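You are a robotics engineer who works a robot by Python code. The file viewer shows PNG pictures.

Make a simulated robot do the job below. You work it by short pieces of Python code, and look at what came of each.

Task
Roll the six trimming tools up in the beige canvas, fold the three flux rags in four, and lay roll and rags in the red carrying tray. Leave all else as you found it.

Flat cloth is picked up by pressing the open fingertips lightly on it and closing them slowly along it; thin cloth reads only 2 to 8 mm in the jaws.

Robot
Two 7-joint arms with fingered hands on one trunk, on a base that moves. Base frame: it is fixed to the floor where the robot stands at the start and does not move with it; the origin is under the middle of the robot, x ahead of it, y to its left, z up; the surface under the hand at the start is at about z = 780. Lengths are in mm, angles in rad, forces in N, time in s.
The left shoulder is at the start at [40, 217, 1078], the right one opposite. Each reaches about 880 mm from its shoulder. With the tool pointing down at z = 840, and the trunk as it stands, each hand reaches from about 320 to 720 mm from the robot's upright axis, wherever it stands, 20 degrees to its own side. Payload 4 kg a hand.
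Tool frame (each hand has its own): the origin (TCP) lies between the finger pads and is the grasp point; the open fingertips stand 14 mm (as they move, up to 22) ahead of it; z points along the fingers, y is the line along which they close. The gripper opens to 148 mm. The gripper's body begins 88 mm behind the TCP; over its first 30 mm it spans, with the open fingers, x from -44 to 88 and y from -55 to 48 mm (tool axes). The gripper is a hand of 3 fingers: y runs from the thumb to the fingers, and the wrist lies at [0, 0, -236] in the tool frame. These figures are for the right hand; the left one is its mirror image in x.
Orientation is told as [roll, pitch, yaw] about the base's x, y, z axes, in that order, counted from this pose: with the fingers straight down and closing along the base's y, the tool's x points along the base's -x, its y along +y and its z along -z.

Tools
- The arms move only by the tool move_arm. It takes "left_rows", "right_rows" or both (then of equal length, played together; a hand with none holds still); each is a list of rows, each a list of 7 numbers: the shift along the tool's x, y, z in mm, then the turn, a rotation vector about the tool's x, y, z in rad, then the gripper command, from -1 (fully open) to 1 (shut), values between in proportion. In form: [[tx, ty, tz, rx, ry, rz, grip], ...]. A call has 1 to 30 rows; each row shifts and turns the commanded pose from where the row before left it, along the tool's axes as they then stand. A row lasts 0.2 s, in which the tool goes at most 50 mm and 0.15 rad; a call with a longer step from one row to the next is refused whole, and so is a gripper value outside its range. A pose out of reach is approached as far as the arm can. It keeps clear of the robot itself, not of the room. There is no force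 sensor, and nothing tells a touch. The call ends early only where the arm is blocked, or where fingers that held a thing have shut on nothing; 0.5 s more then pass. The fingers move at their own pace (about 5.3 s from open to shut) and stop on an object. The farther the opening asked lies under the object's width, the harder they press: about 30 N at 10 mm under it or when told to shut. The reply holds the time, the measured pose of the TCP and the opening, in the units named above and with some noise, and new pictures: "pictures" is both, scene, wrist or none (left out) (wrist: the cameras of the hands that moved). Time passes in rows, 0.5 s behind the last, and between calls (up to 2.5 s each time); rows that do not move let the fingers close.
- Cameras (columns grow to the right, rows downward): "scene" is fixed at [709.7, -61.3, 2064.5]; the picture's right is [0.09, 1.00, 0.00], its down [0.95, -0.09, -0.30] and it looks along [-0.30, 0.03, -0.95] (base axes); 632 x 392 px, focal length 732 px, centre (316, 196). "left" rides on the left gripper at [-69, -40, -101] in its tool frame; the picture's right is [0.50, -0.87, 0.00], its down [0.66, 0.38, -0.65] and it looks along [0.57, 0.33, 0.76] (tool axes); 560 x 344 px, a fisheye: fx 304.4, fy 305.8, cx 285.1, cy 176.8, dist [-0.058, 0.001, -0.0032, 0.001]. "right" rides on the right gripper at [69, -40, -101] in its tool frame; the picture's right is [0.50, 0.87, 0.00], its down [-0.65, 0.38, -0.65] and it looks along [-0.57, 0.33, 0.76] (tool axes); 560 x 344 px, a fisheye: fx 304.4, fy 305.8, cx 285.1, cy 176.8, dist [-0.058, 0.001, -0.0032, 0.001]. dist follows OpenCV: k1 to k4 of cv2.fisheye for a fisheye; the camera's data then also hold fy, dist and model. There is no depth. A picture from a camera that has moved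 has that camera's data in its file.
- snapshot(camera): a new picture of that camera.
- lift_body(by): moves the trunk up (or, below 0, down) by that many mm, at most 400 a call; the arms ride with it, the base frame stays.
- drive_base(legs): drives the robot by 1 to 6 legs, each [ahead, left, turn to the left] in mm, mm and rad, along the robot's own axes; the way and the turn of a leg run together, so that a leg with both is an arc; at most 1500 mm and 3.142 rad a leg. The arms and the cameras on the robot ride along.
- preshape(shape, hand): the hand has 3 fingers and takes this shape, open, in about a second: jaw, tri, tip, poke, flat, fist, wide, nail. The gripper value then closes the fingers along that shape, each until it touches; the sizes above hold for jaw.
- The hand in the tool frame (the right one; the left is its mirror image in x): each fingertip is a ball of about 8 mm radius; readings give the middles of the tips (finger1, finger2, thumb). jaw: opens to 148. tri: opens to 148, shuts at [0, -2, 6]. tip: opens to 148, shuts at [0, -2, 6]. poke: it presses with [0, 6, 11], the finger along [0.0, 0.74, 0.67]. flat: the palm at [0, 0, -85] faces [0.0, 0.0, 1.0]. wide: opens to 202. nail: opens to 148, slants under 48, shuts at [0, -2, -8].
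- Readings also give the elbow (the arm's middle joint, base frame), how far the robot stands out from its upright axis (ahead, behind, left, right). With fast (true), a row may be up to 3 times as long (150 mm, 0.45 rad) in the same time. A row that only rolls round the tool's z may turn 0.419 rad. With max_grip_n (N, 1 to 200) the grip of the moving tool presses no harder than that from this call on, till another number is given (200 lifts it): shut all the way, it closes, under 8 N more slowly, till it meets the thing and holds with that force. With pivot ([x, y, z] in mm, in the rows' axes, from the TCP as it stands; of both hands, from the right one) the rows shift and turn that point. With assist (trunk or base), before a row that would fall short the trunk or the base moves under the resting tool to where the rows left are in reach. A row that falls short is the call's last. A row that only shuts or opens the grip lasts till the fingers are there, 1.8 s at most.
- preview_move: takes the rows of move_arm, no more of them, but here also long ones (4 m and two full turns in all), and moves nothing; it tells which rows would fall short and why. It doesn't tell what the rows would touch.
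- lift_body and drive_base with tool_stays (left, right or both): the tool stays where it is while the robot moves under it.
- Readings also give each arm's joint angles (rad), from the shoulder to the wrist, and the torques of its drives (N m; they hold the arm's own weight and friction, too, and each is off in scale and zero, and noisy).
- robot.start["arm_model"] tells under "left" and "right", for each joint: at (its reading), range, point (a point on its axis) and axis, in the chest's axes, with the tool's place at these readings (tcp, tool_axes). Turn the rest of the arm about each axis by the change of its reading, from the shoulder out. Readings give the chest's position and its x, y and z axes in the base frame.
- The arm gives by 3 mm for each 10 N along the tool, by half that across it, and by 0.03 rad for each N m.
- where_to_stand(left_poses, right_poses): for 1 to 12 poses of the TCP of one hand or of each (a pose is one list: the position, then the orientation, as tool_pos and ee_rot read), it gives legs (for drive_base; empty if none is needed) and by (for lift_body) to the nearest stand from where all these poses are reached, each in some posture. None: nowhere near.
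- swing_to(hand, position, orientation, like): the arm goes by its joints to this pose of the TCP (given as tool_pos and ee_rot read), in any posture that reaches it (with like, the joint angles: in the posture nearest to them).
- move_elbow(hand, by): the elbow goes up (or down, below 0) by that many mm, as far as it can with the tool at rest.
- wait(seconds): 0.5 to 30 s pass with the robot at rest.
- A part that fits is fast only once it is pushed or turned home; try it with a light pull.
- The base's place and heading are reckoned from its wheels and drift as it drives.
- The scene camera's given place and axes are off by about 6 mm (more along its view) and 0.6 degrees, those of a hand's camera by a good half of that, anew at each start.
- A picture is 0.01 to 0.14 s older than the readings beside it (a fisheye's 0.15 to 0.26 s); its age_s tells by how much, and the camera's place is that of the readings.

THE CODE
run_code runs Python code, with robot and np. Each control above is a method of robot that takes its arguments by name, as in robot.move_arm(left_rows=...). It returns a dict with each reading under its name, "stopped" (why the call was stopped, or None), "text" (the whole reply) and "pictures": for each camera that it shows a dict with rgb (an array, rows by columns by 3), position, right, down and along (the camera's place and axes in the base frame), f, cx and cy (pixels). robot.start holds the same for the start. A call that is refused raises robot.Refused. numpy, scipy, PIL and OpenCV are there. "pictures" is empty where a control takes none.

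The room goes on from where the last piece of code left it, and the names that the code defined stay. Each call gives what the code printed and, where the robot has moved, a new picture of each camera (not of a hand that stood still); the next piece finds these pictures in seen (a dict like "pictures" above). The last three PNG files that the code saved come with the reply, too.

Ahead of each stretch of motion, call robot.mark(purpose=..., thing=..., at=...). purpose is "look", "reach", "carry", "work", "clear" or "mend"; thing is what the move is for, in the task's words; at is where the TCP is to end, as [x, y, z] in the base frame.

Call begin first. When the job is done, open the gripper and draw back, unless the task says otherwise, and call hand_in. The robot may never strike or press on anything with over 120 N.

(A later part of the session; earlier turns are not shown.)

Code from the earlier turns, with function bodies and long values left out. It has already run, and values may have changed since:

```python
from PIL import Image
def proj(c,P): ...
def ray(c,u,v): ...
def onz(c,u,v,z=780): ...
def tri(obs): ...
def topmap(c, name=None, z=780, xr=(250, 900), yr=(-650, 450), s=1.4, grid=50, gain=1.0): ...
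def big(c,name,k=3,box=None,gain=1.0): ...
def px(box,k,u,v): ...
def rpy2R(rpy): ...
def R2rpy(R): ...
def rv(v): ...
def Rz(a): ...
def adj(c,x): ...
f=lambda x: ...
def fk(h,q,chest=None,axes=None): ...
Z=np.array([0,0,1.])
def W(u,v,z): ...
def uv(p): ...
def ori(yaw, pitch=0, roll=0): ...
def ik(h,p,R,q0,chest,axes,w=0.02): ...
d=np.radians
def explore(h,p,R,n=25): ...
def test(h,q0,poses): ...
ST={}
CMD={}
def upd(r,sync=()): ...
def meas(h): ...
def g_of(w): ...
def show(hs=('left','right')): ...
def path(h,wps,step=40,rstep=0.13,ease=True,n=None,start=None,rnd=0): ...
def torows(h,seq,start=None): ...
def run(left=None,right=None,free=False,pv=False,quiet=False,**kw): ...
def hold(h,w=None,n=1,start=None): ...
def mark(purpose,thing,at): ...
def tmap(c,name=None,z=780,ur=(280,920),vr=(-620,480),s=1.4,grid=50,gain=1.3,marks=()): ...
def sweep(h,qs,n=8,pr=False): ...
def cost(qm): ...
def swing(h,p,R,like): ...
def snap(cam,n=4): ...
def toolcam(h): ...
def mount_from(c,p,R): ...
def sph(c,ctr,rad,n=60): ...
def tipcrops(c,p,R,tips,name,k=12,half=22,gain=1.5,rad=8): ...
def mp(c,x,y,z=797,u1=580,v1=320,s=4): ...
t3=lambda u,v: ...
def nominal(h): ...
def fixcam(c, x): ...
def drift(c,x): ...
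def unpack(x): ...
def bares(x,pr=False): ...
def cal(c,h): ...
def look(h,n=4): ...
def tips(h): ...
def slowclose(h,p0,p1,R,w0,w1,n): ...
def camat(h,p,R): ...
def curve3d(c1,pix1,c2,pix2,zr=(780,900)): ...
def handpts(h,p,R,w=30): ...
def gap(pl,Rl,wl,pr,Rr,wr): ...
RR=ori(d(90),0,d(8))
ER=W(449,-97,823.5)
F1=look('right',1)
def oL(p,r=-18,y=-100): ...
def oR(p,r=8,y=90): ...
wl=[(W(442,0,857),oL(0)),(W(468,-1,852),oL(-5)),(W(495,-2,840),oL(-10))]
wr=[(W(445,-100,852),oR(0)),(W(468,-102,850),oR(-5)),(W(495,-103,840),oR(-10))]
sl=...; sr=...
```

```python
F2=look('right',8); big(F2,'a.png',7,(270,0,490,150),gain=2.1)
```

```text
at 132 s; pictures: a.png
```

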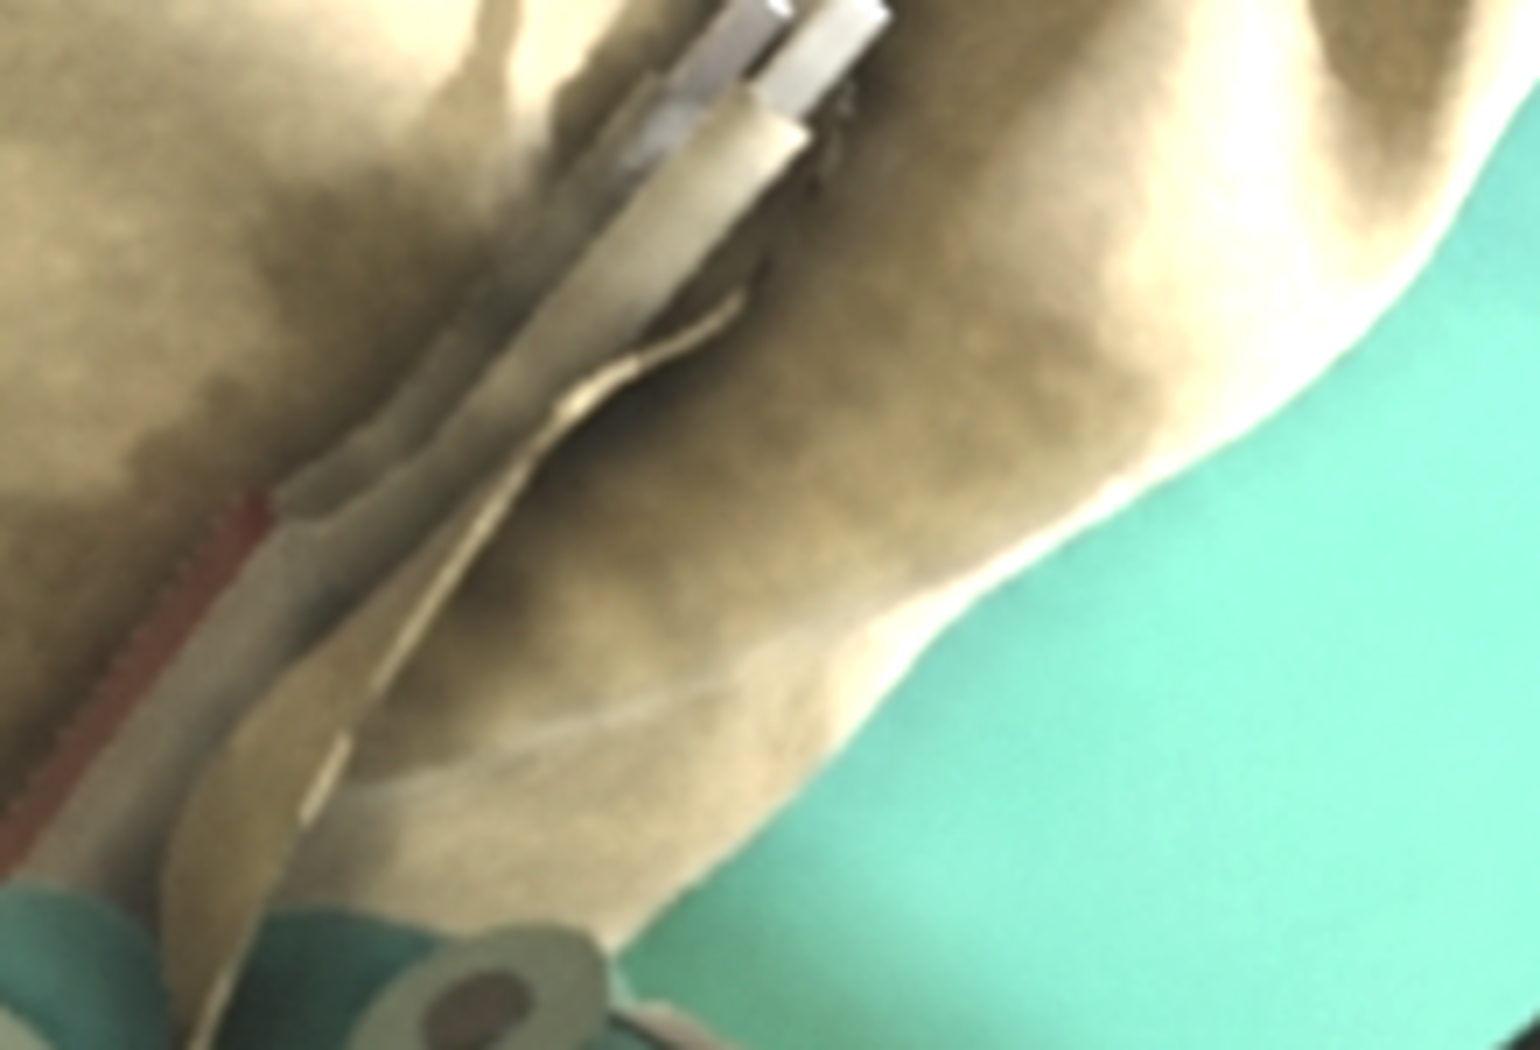

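```python
mark('mend','beige canvas',W(458,-150,832))
sr=path('right',[(W(478,-103,834),oR(-18,6),24),(W(459,-106,831),oR(-22,4),24)],n=7,ease=False)
sl=path('left',[(W(484,-2,842),oL(-10))],n=7,ease=False)
r=run(left=sl,right=sr,quiet=True); F3=look('right',1); print(tips('right').round(1))
sr=path('right',[(W(457,-150,832),oR(-22,2),24)],n=7)
r=run(right=sr); print(tips('right').round(1))
big(F3,'a.png',2,gain=1.9); big(look('right',2),'b.png',3,gain=1.9); big(look('left',1),'c.png',2,gain=1.6)
```

```text
[[ 448.2 -123.9  827. ]
 [ 447.2  -89.   830.3]
 [ 475.9 -106.4  818.7]]
right uvz [ 457.1 -150.3  831.5] meas-cmd [ 0.1 -0.3 -0.5] drot [ 0.001 -0.004  0.005] w 25.4 q [ 1.64  0.3  -1.78  1.45 -1.71  1.85  0.49] elbow [ 396. -393. 1102.]
t 135.7 stopped None chest [   5.  -93. 1082.]
[[ 446.1 -167.9  828.4]
 [ 445.2 -133.   830.5]
 [ 473.9 -150.7  819.5]]
at 136 s; pictures: scene, right, left, a.png, b.png, c.png
```

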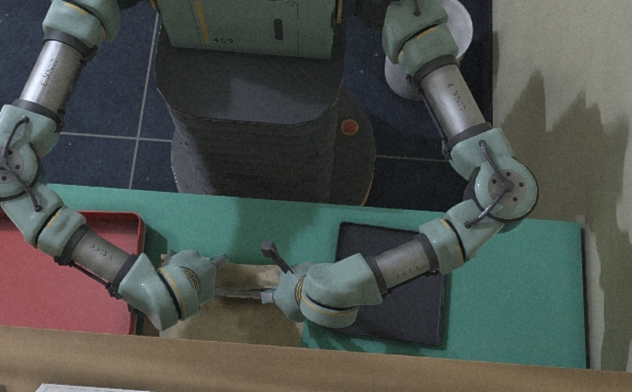

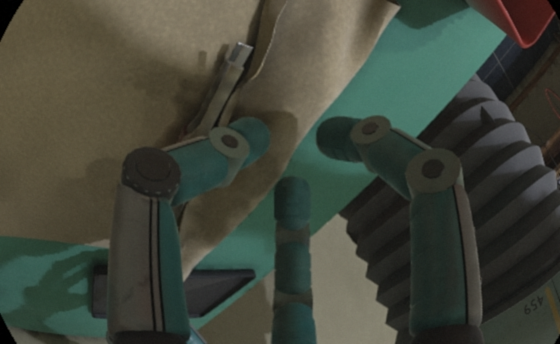

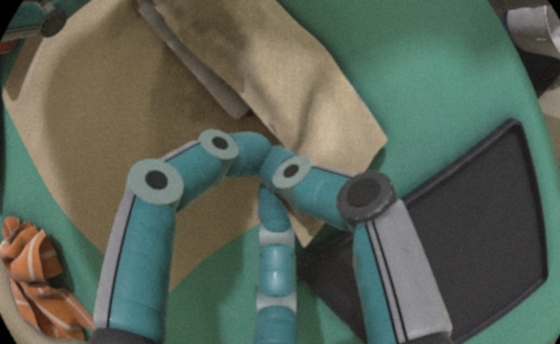

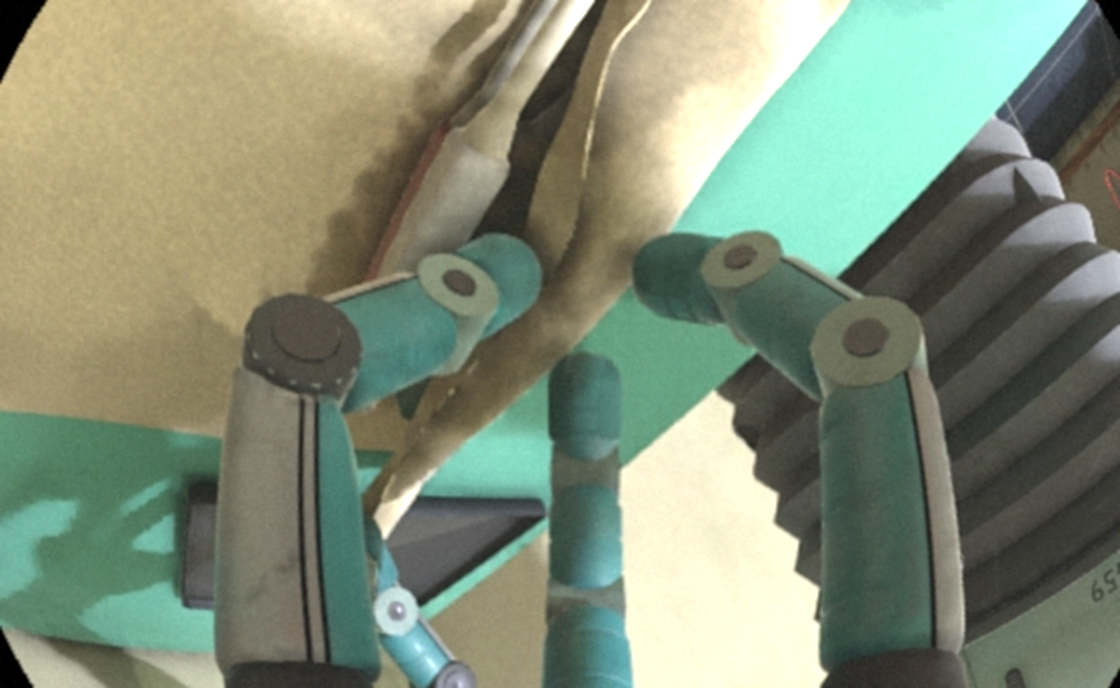

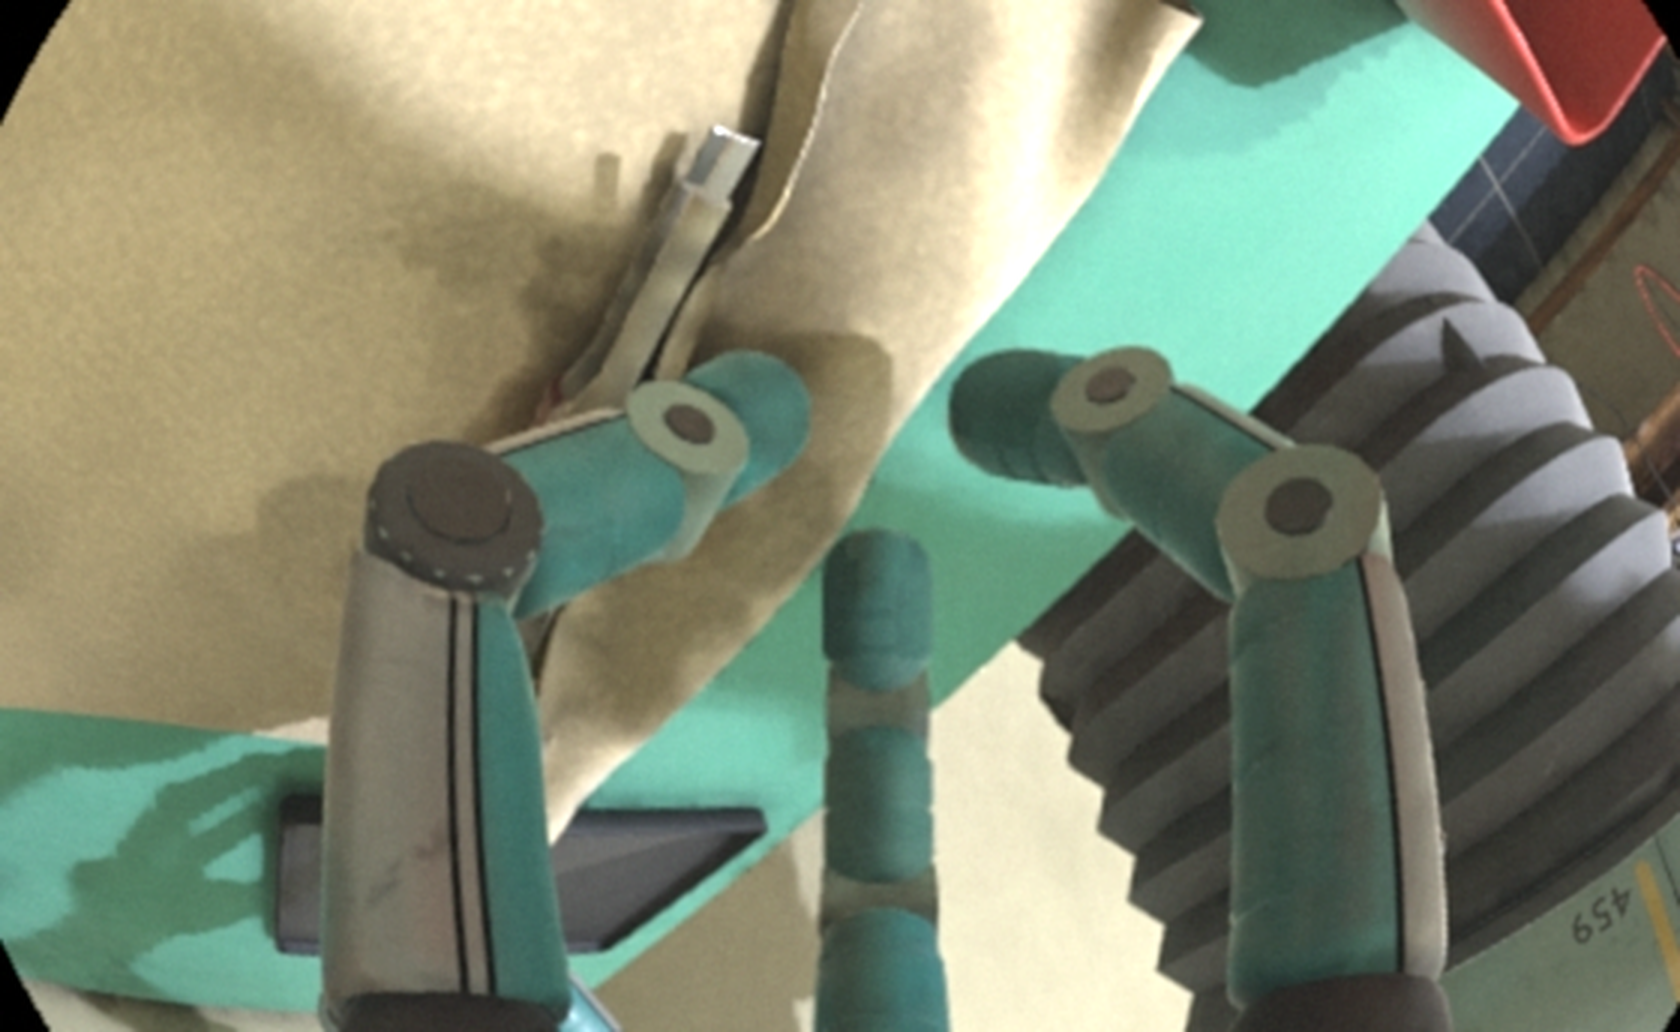

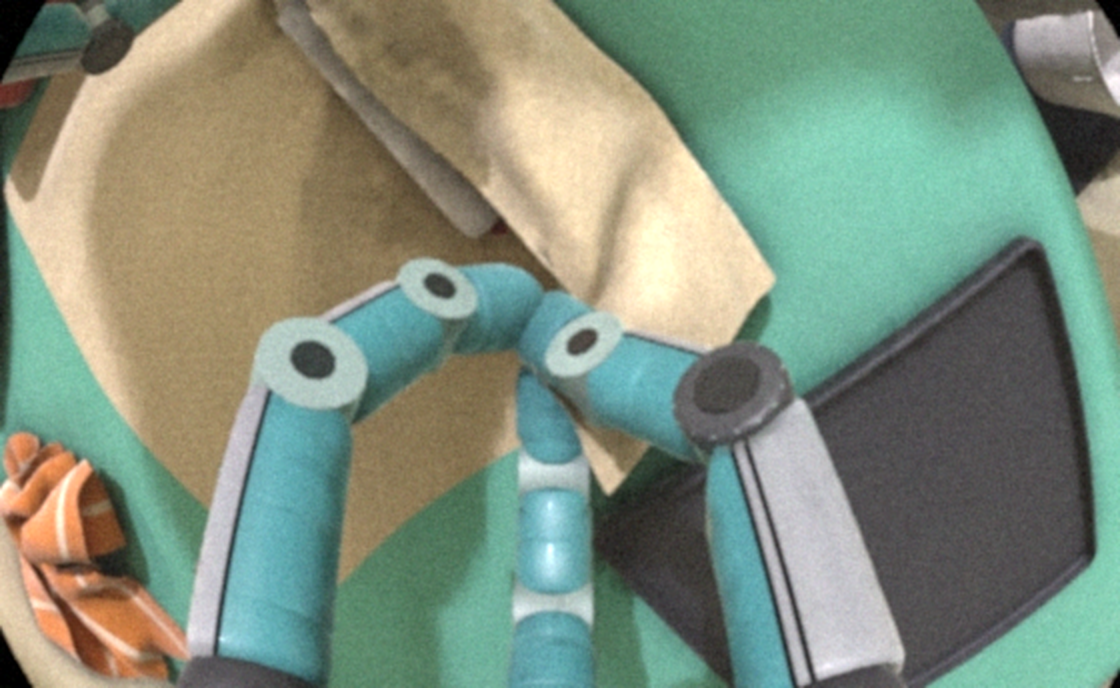

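```python
F4=look('right',3)
sr=path('right',[(W(468,-190,842),ori(d(78),d(-8),0),28)],n=6)
r=run(right=sr,free=True)
F5=look('right',3); big(F5,'a.png',3,gain=1.9)
Image.fromarray(np.vstack([tmap(c,z=798,ur=(420,520),vr=(-250,-110),s=7,grid=10,gain=1.8) for c in (F4,F5)])).save('b.png')
```

```text
right uvz [ 468.5 -190.9  841.3] meas-cmd [ 0.5 -0.9 -0.7] drot [ 0.001 -0.001  0.003] w 29.0 q [ 1.7   0.44 -1.78  1.71 -1.89  1.75  0.89] elbow [ 379. -442. 1121.]
t 137.4 stopped None chest [   5.  -93. 1082.]
at 137 s; pictures: scene, right, a.png, b.png
```

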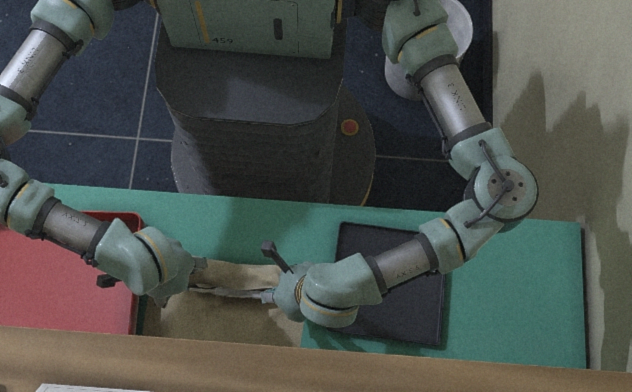

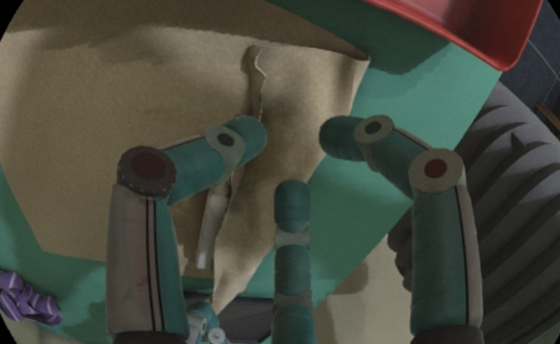

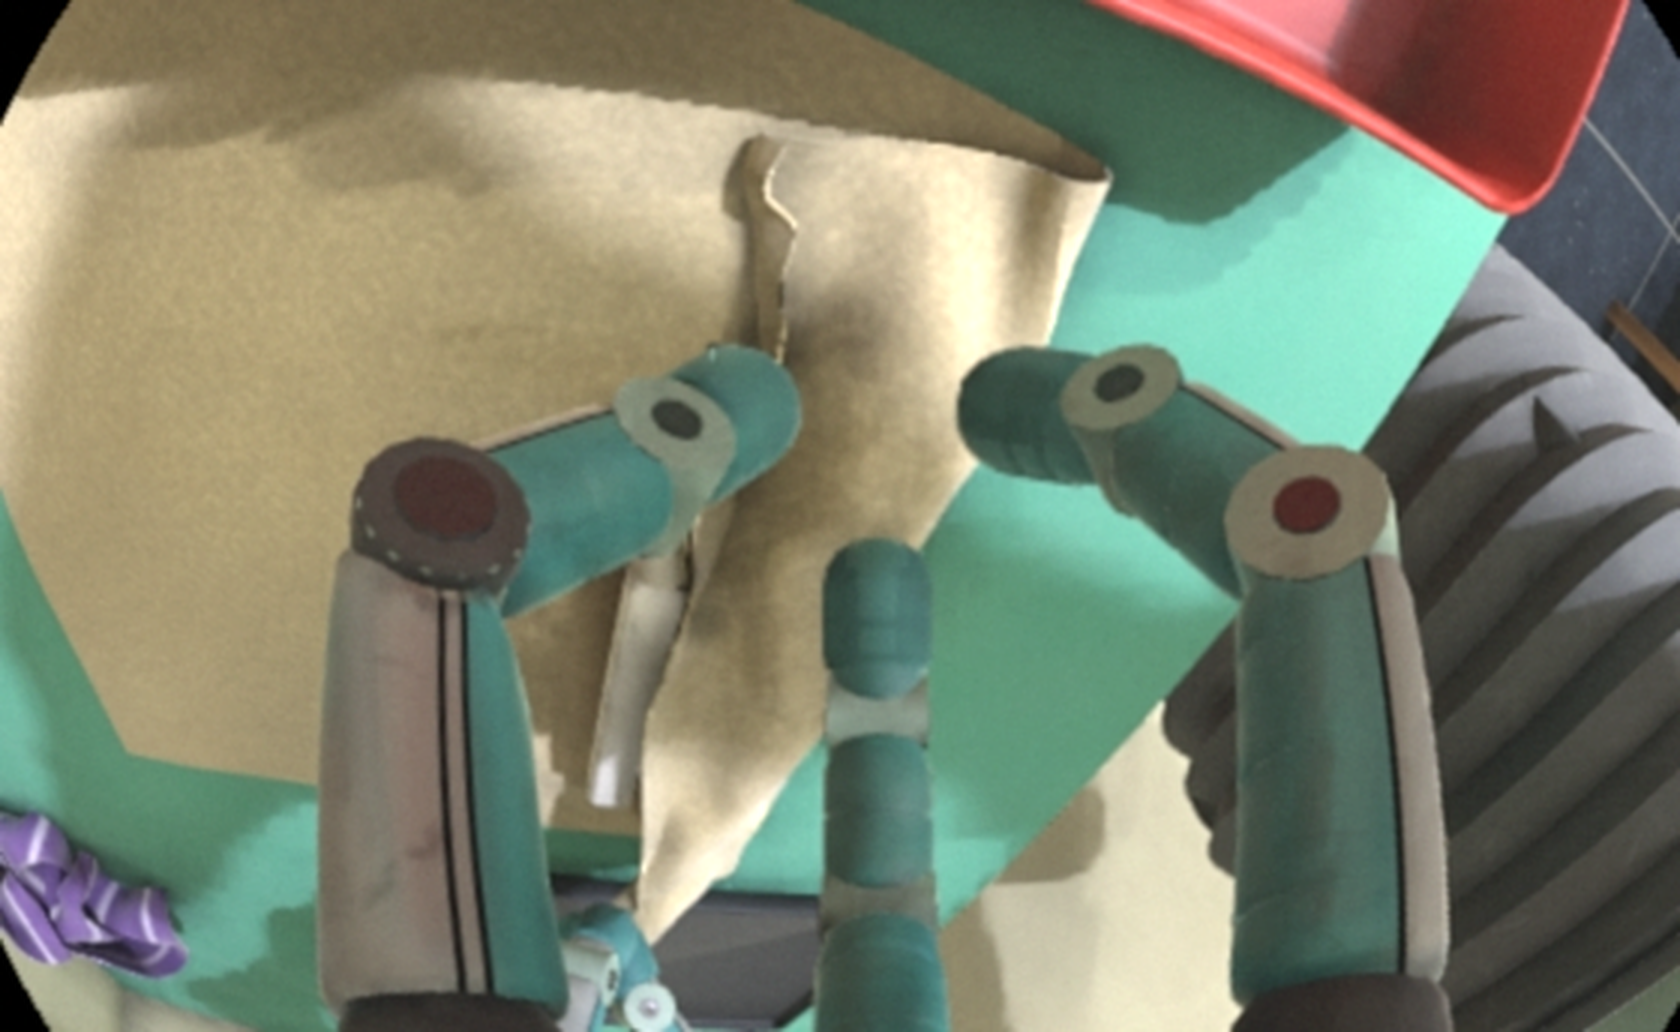

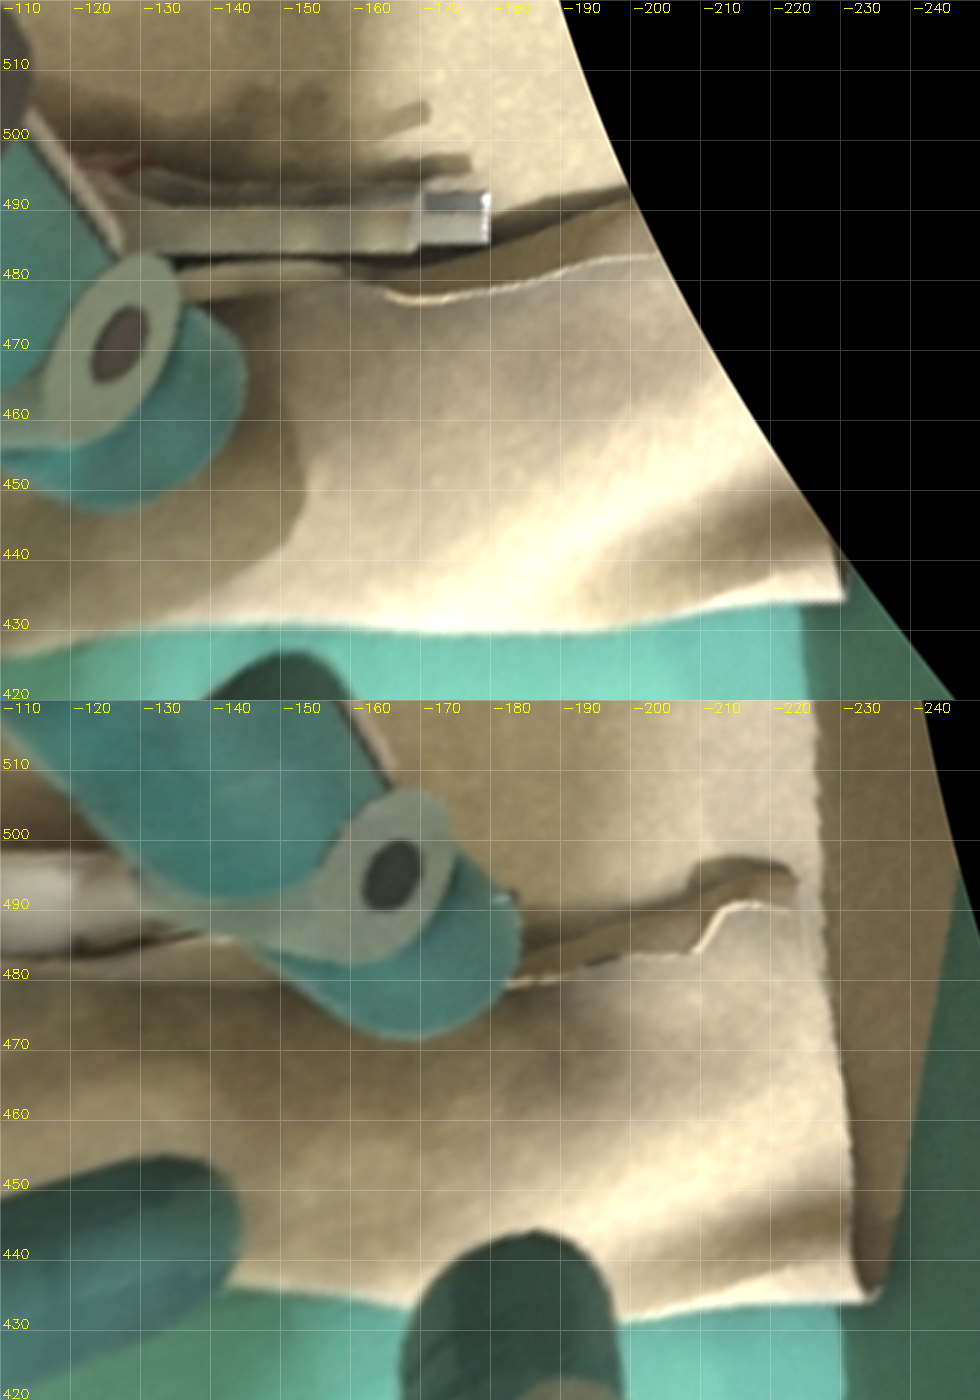

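```python
RR=ori(d(98),0,d(-8)); ER=W(481,-205,798.5)
mark('mend','beige canvas',ER)
sr=path('right',[(ER+Z*28,RR,30),(ER,RR,30)],n=8,rnd=0.6)
r=run(right=sr); print(tips('right').round(1))
F1=look('right',1); big(F1,'a.png',3,gain=1.9)
```

```text
right uvz [ 481. -205.  799.] meas-cmd [-0.  -0.   0.5] drot [-0.005 -0.005 -0.003] w 30.4 q [ 1.7   0.39 -1.92  1.77 -2.05  1.68  0.71] elbow [ 385. -423. 1118.]
t 139.5 stopped None chest [   5.  -93. 1082.]
[[ 471.9 -227.2  796. ]
 [ 467.6 -188.9  791.1]
 [ 503.3 -203.1  792.4]]
at 140 s; pictures: scene, right, a.png
```

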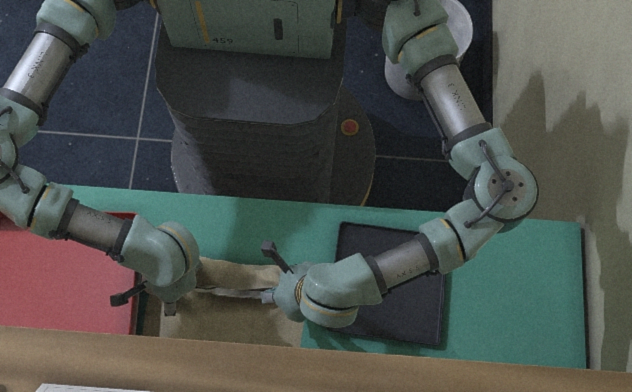

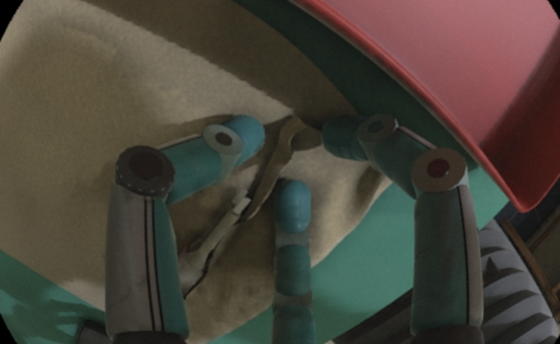

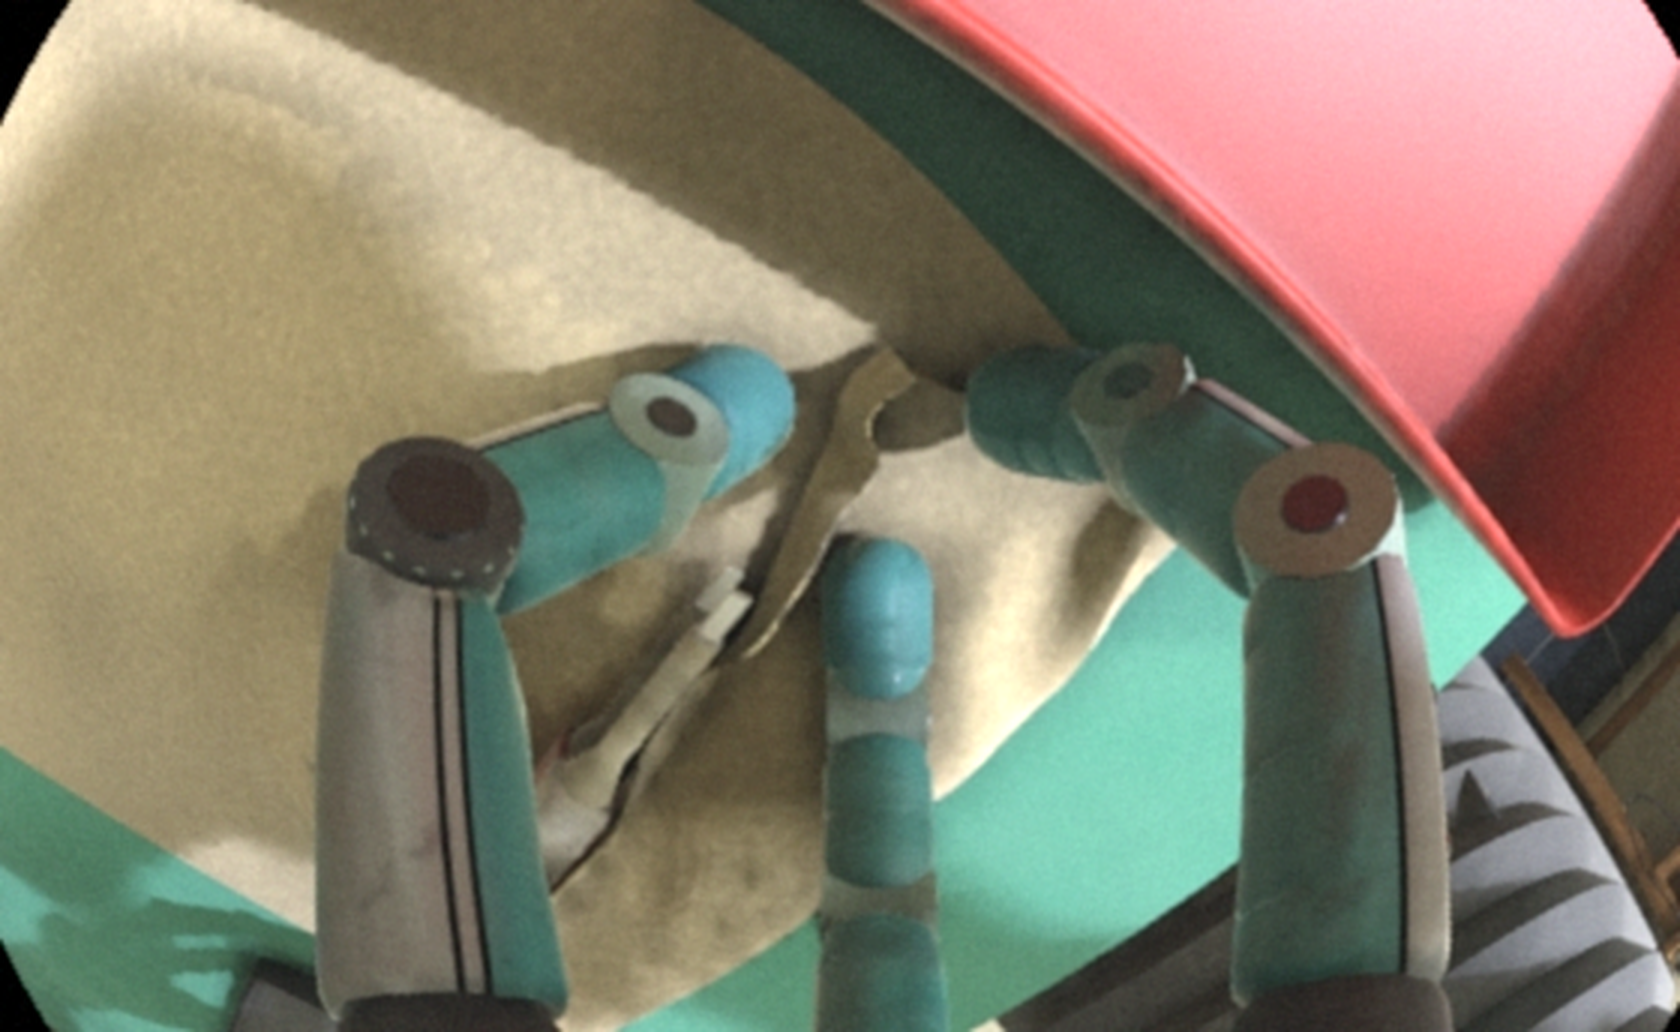

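```python
sr=path('right',[(W(480,-204,796),RR,0)],n=2,ease=False); sr+=path('right',[(W(479,-204,794.8),RR,0)],n=5,ease=False,start=sr[-1]); sr+=hold('right',0,1,sr[-1])
r=run(right=sr,max_grip_n=15); print(ST['right_fingertips']); F1=look('right',1)
mark('work','beige canvas',W(474,-205,840))
sr=path('right',[(W(474,-205,815),RR),(W(474,-205,838),ori(d(95),d(-5),d(-3)))],n=7)
r=run(right=sr); print(ST['right_fingertips'])
big(F1,'a.png',2,gain=1.9); big(look('right',1),'b.png',3,gain=1.9)
```

```text
right uvz [ 478.8 -203.   796.7] meas-cmd [-0.2  1.   1.9] drot [-0.003 -0.007 -0.004] w 0.0 q [ 1.7   0.38 -1.91  1.77 -2.06  1.67  0.72] elbow [ 386. -422. 1116.]
t 141.9 stopped None chest [   5.  -93. 1082.]
[[3.1, 4.6, 6.4], [-6.8, 3.5, 5.9], [-0.1, -6.5, 6.3]]
right uvz [ 474.1 -204.9  838.1] meas-cmd [0.1 0.1 0.1] drot [ 0.    -0.005 -0.002] w 0.0 q [ 1.74  0.45 -1.84  1.74 -1.92  1.71  0.64] elbow [ 376. -443. 1132.]
t 143.9 stopped None chest [   5.  -93. 1082.]
[[3.1, 5.4, 7.1], [-7.6, 3.4, 5.8], [-0.3, -7.2, 7.0]]
at 144 s; pictures: scene, right, a.png, b.png
```

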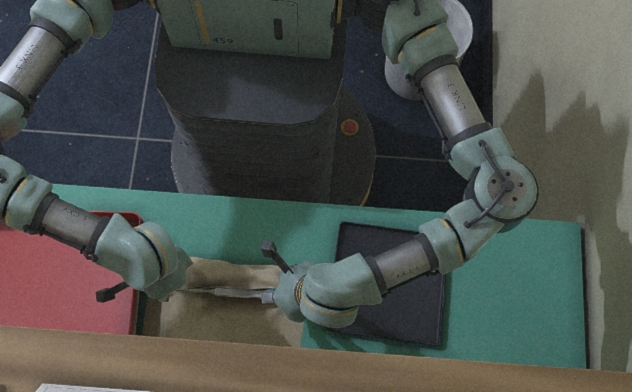

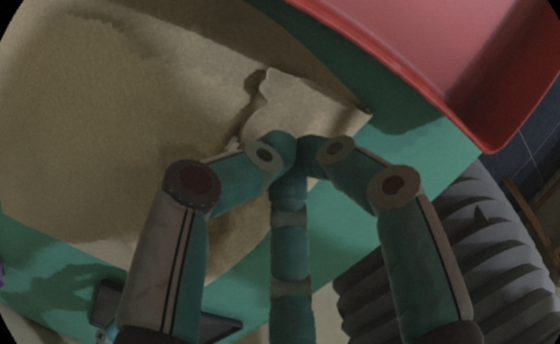

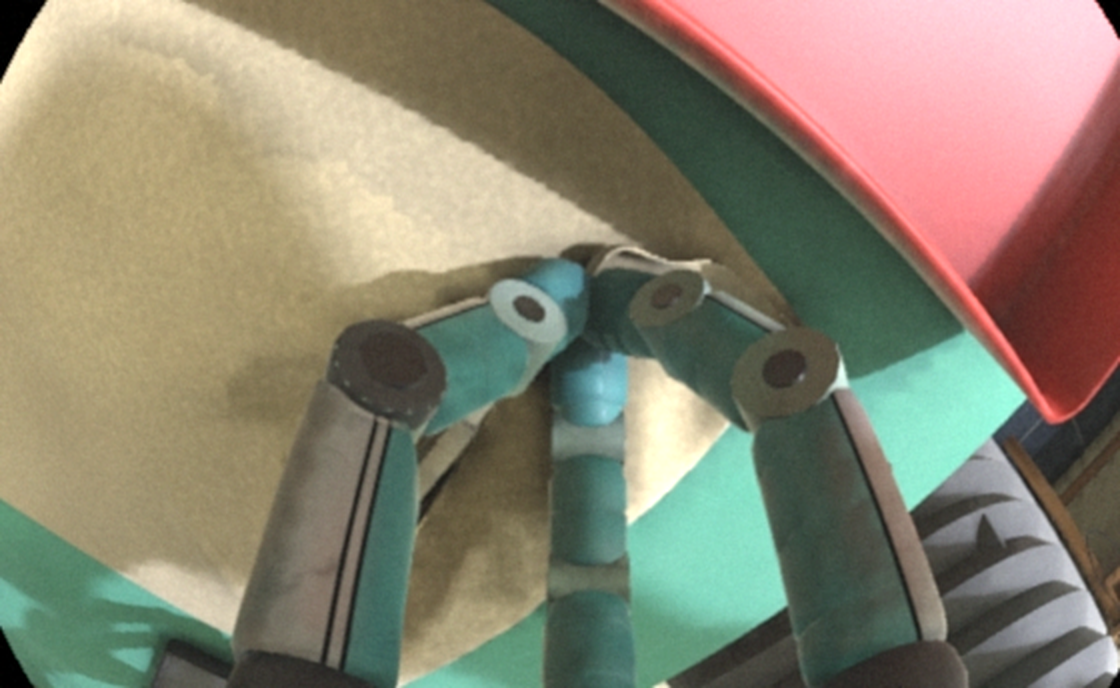

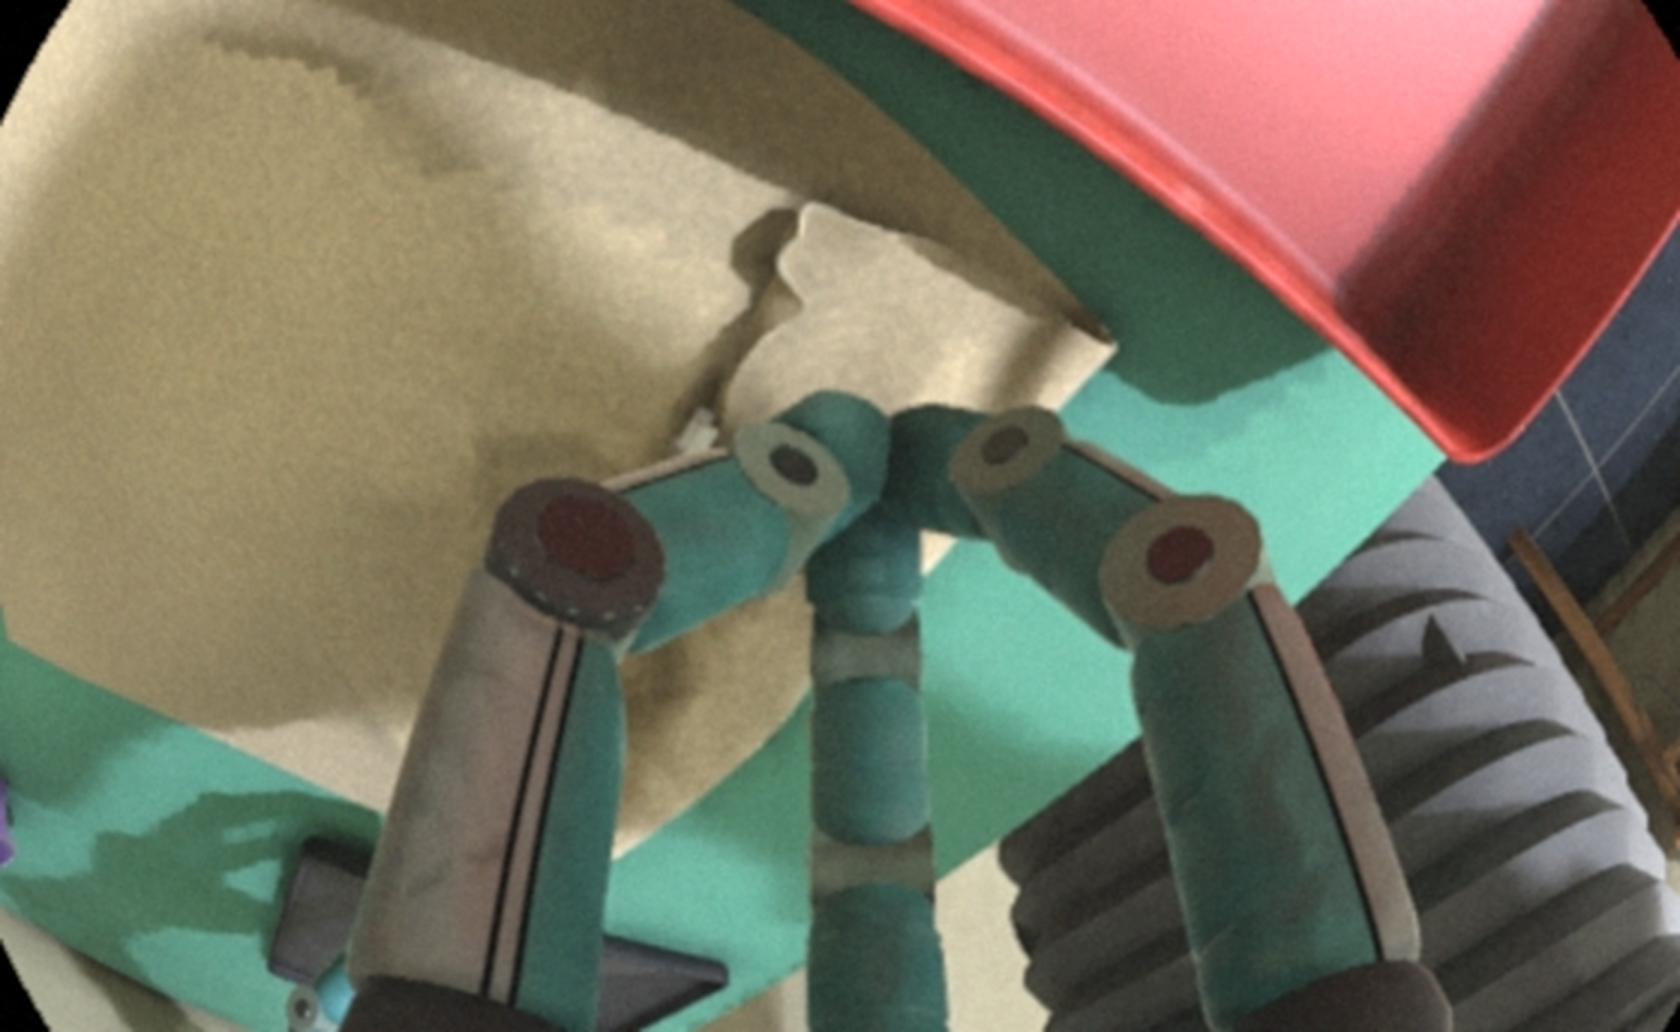

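```python
cs=look('scene',4); cl=look('left',3); cr=look('right',3)
big(cs,'s.png',2)
big(cl,'l.png',2)
big(cr,'r.png',2)
```

```text
at 144 s; pictures: s.png, l.png, r.png
```

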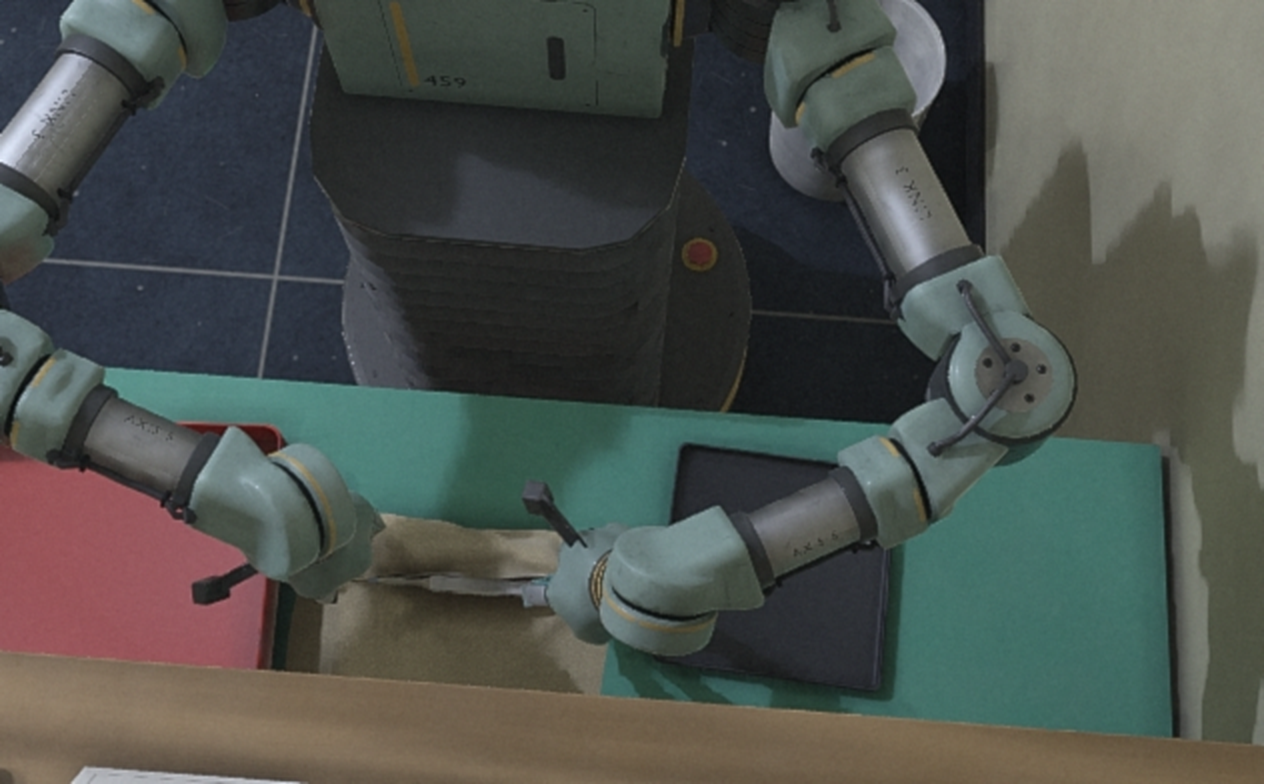

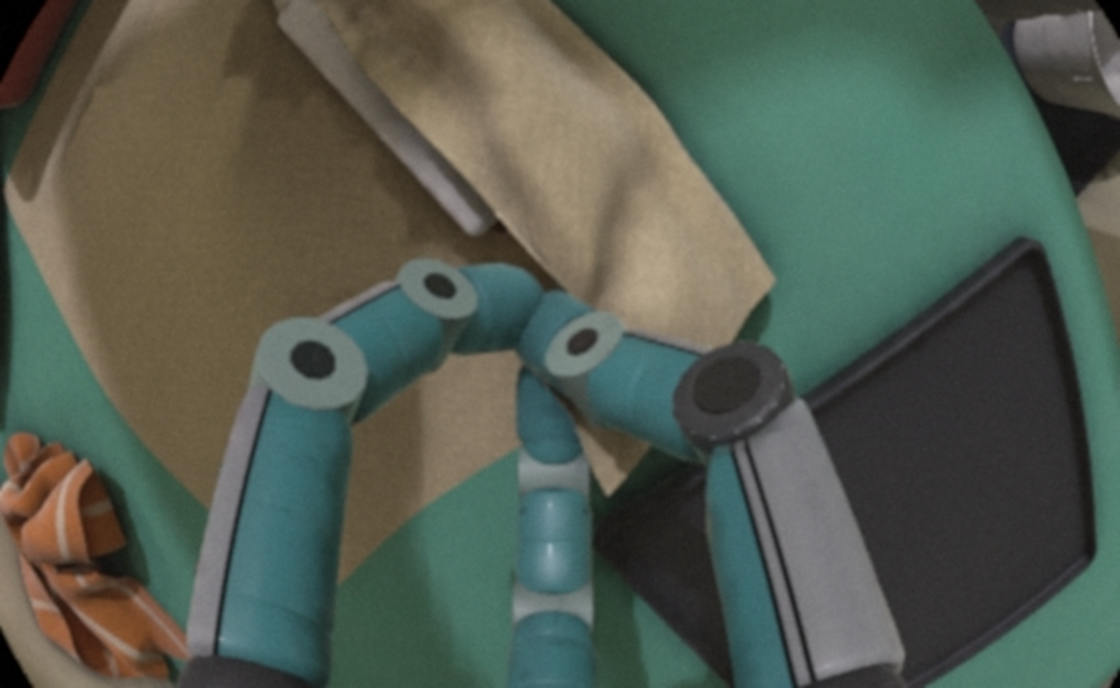

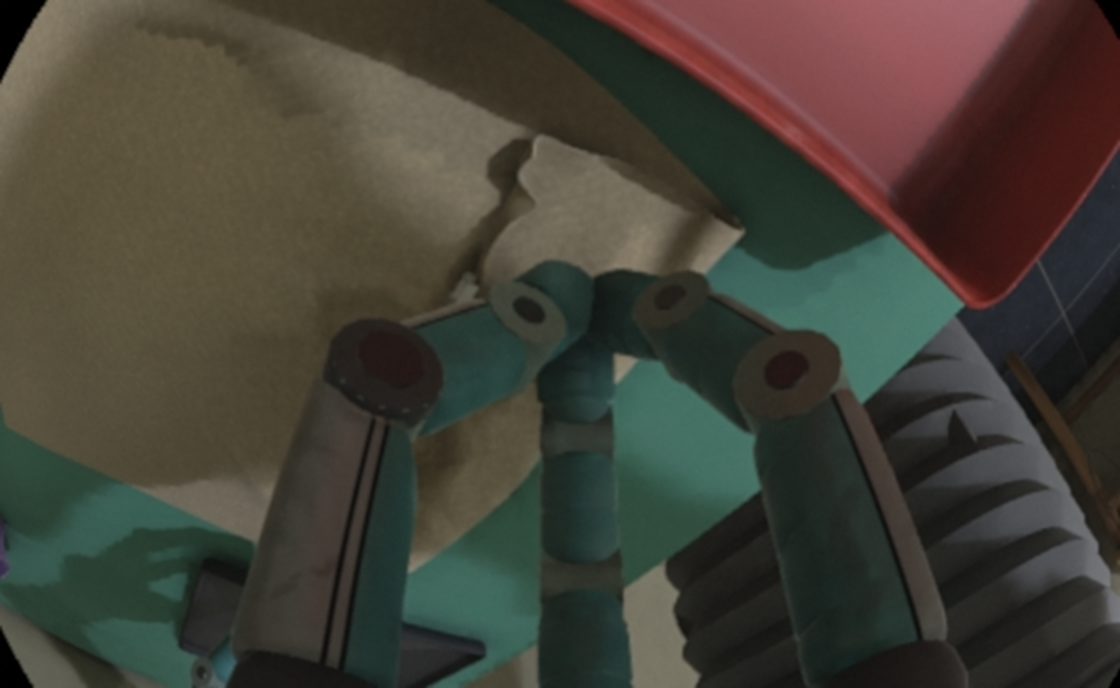

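```python
a=tmap(cl,None,z=782,ur=(380,800),vr=(-300,120),s=1.8,gain=1.5)
b=tmap(cr,None,z=782,ur=(380,800),vr=(-300,120),s=1.8,gain=1.8)
Image.fromarray(np.hstack([a,b])).save('m.png')
tmap(cs,'s.png',z=795,ur=(380,600),vr=(-300,120),s=3,gain=1.5)
show()
print(robot.start['arm_model']['right'].keys() if isinstance(robot.start['arm_model']['right'],dict) else '')
am=robot.start['arm_model']
for h in am: print(h,[j['range'] for j in am[h]['joints']] if 'joints' in am[h] else am[h])
```

```text
left uvz [483.8  -1.6 841.7] meas-cmd [-0.2  0.4 -0.3] drot [-0.003  0.004  0.001] w 5.0 q [ 1.56  0.59 -1.61  1.66  2.34 -1.6   1.3 ] elbow [ 361.  300. 1078.]
right uvz [ 474.1 -204.9  838.1] meas-cmd [0.1 0.1 0.1] drot [ 0.    -0.005 -0.002] w 0.0 q [ 1.74  0.45 -1.84  1.74 -1.92  1.71  0.64] elbow [ 376. -443. 1132.]
t 143.9 stopped None chest [   5.  -93. 1082.]
dict_keys(['at', 'range', 'point', 'axis', 'slides', 'tcp', 'tool_axes'])
left {'at': [1.51076, -0.41748, 1.12434, 1.45997, -0.38746, -2.61468, 1.63415], 'range': [[-1.15192, 2.96706], [-0.40143, 2.56563], [-2.56563, 2.56563], [0.03491, 2.51327], [-2.86234, 2.86234], [-2.86234, 2.86234], [-3.00197, 3.00197]], 'point': [[34.7, 147.0, 0.9], [34.7, 217.2, 0.9], [134.7, 172.7, -4.6], [379.7, 93.8, -5.1], [449.0, 147.8, 27.8], [541.1, 294.2, 103.9], [541.4, 294.3, 48.9]], 'axis': [[0.0, -1.0, 0.0006], [0.055, 0.0006, 0.9985], [-0.9127, 0.4055, 0.0501], [-0.1252, -0.3942, 0.9104], [-0.4876, -0.7748, -0.4025], [-0.0616, -0.8653, 0.4975], [-0.0049, -0.0028, 1.0]], 'slides': [False, False, False, False, False, False, False], 'tcp': [542.3, 294.8, -131.8], 'tool_axes': [[-1.0, 0.005, -0.0049], [0.005, 1.0, 0.0028], [0.0049, 0.0028, -1.0]]}
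right {'at': [1.96734, 0.55327, -1.60291, 1.89316, -1.85686, 1.99386, 2.25706], 'range': [[-1.15192, 2.96706], [-0.40143, 2.56563], [-2.56563, 2.56563], [0.03491, 2.51327], [-2.86234, 2.86234], [-2.86234, 2.86234], [-3.00197, 3.00197]], 'point': [[34.7, -145.8, 1.1], [34.7, -216.0, 1.1], [120.5, -273.5, 37.6], [335.6, -382.3, 127.9], [382.4, -302.6, 144.5], [424.4, -118.8, 156.0], [424.9, -118.8, 101.0]], 'axis': [[0.0, -1.0, 0.0006], [0.3908, -0.0005, -0.9205], [0.7831, -0.5253, 0.3328], [-0.3751, 0.0278, 0.9266], [0.2223, 0.9731, 0.0608], [-0.5448, 0.67, -0.5043], [0.0089, 0.0011, -1.0]], 'slides': [False, False, False, False, False, False, False], 'tcp': [426.5, -118.6, -79.7], 'tool_axes': [[-1.0, -0.0009, -0.0089], [-0.0009, 1.0, 0.0011], [0.0089, 0.0011, -1.0]]}
at 144 s; pictures: m.png, s.png
```

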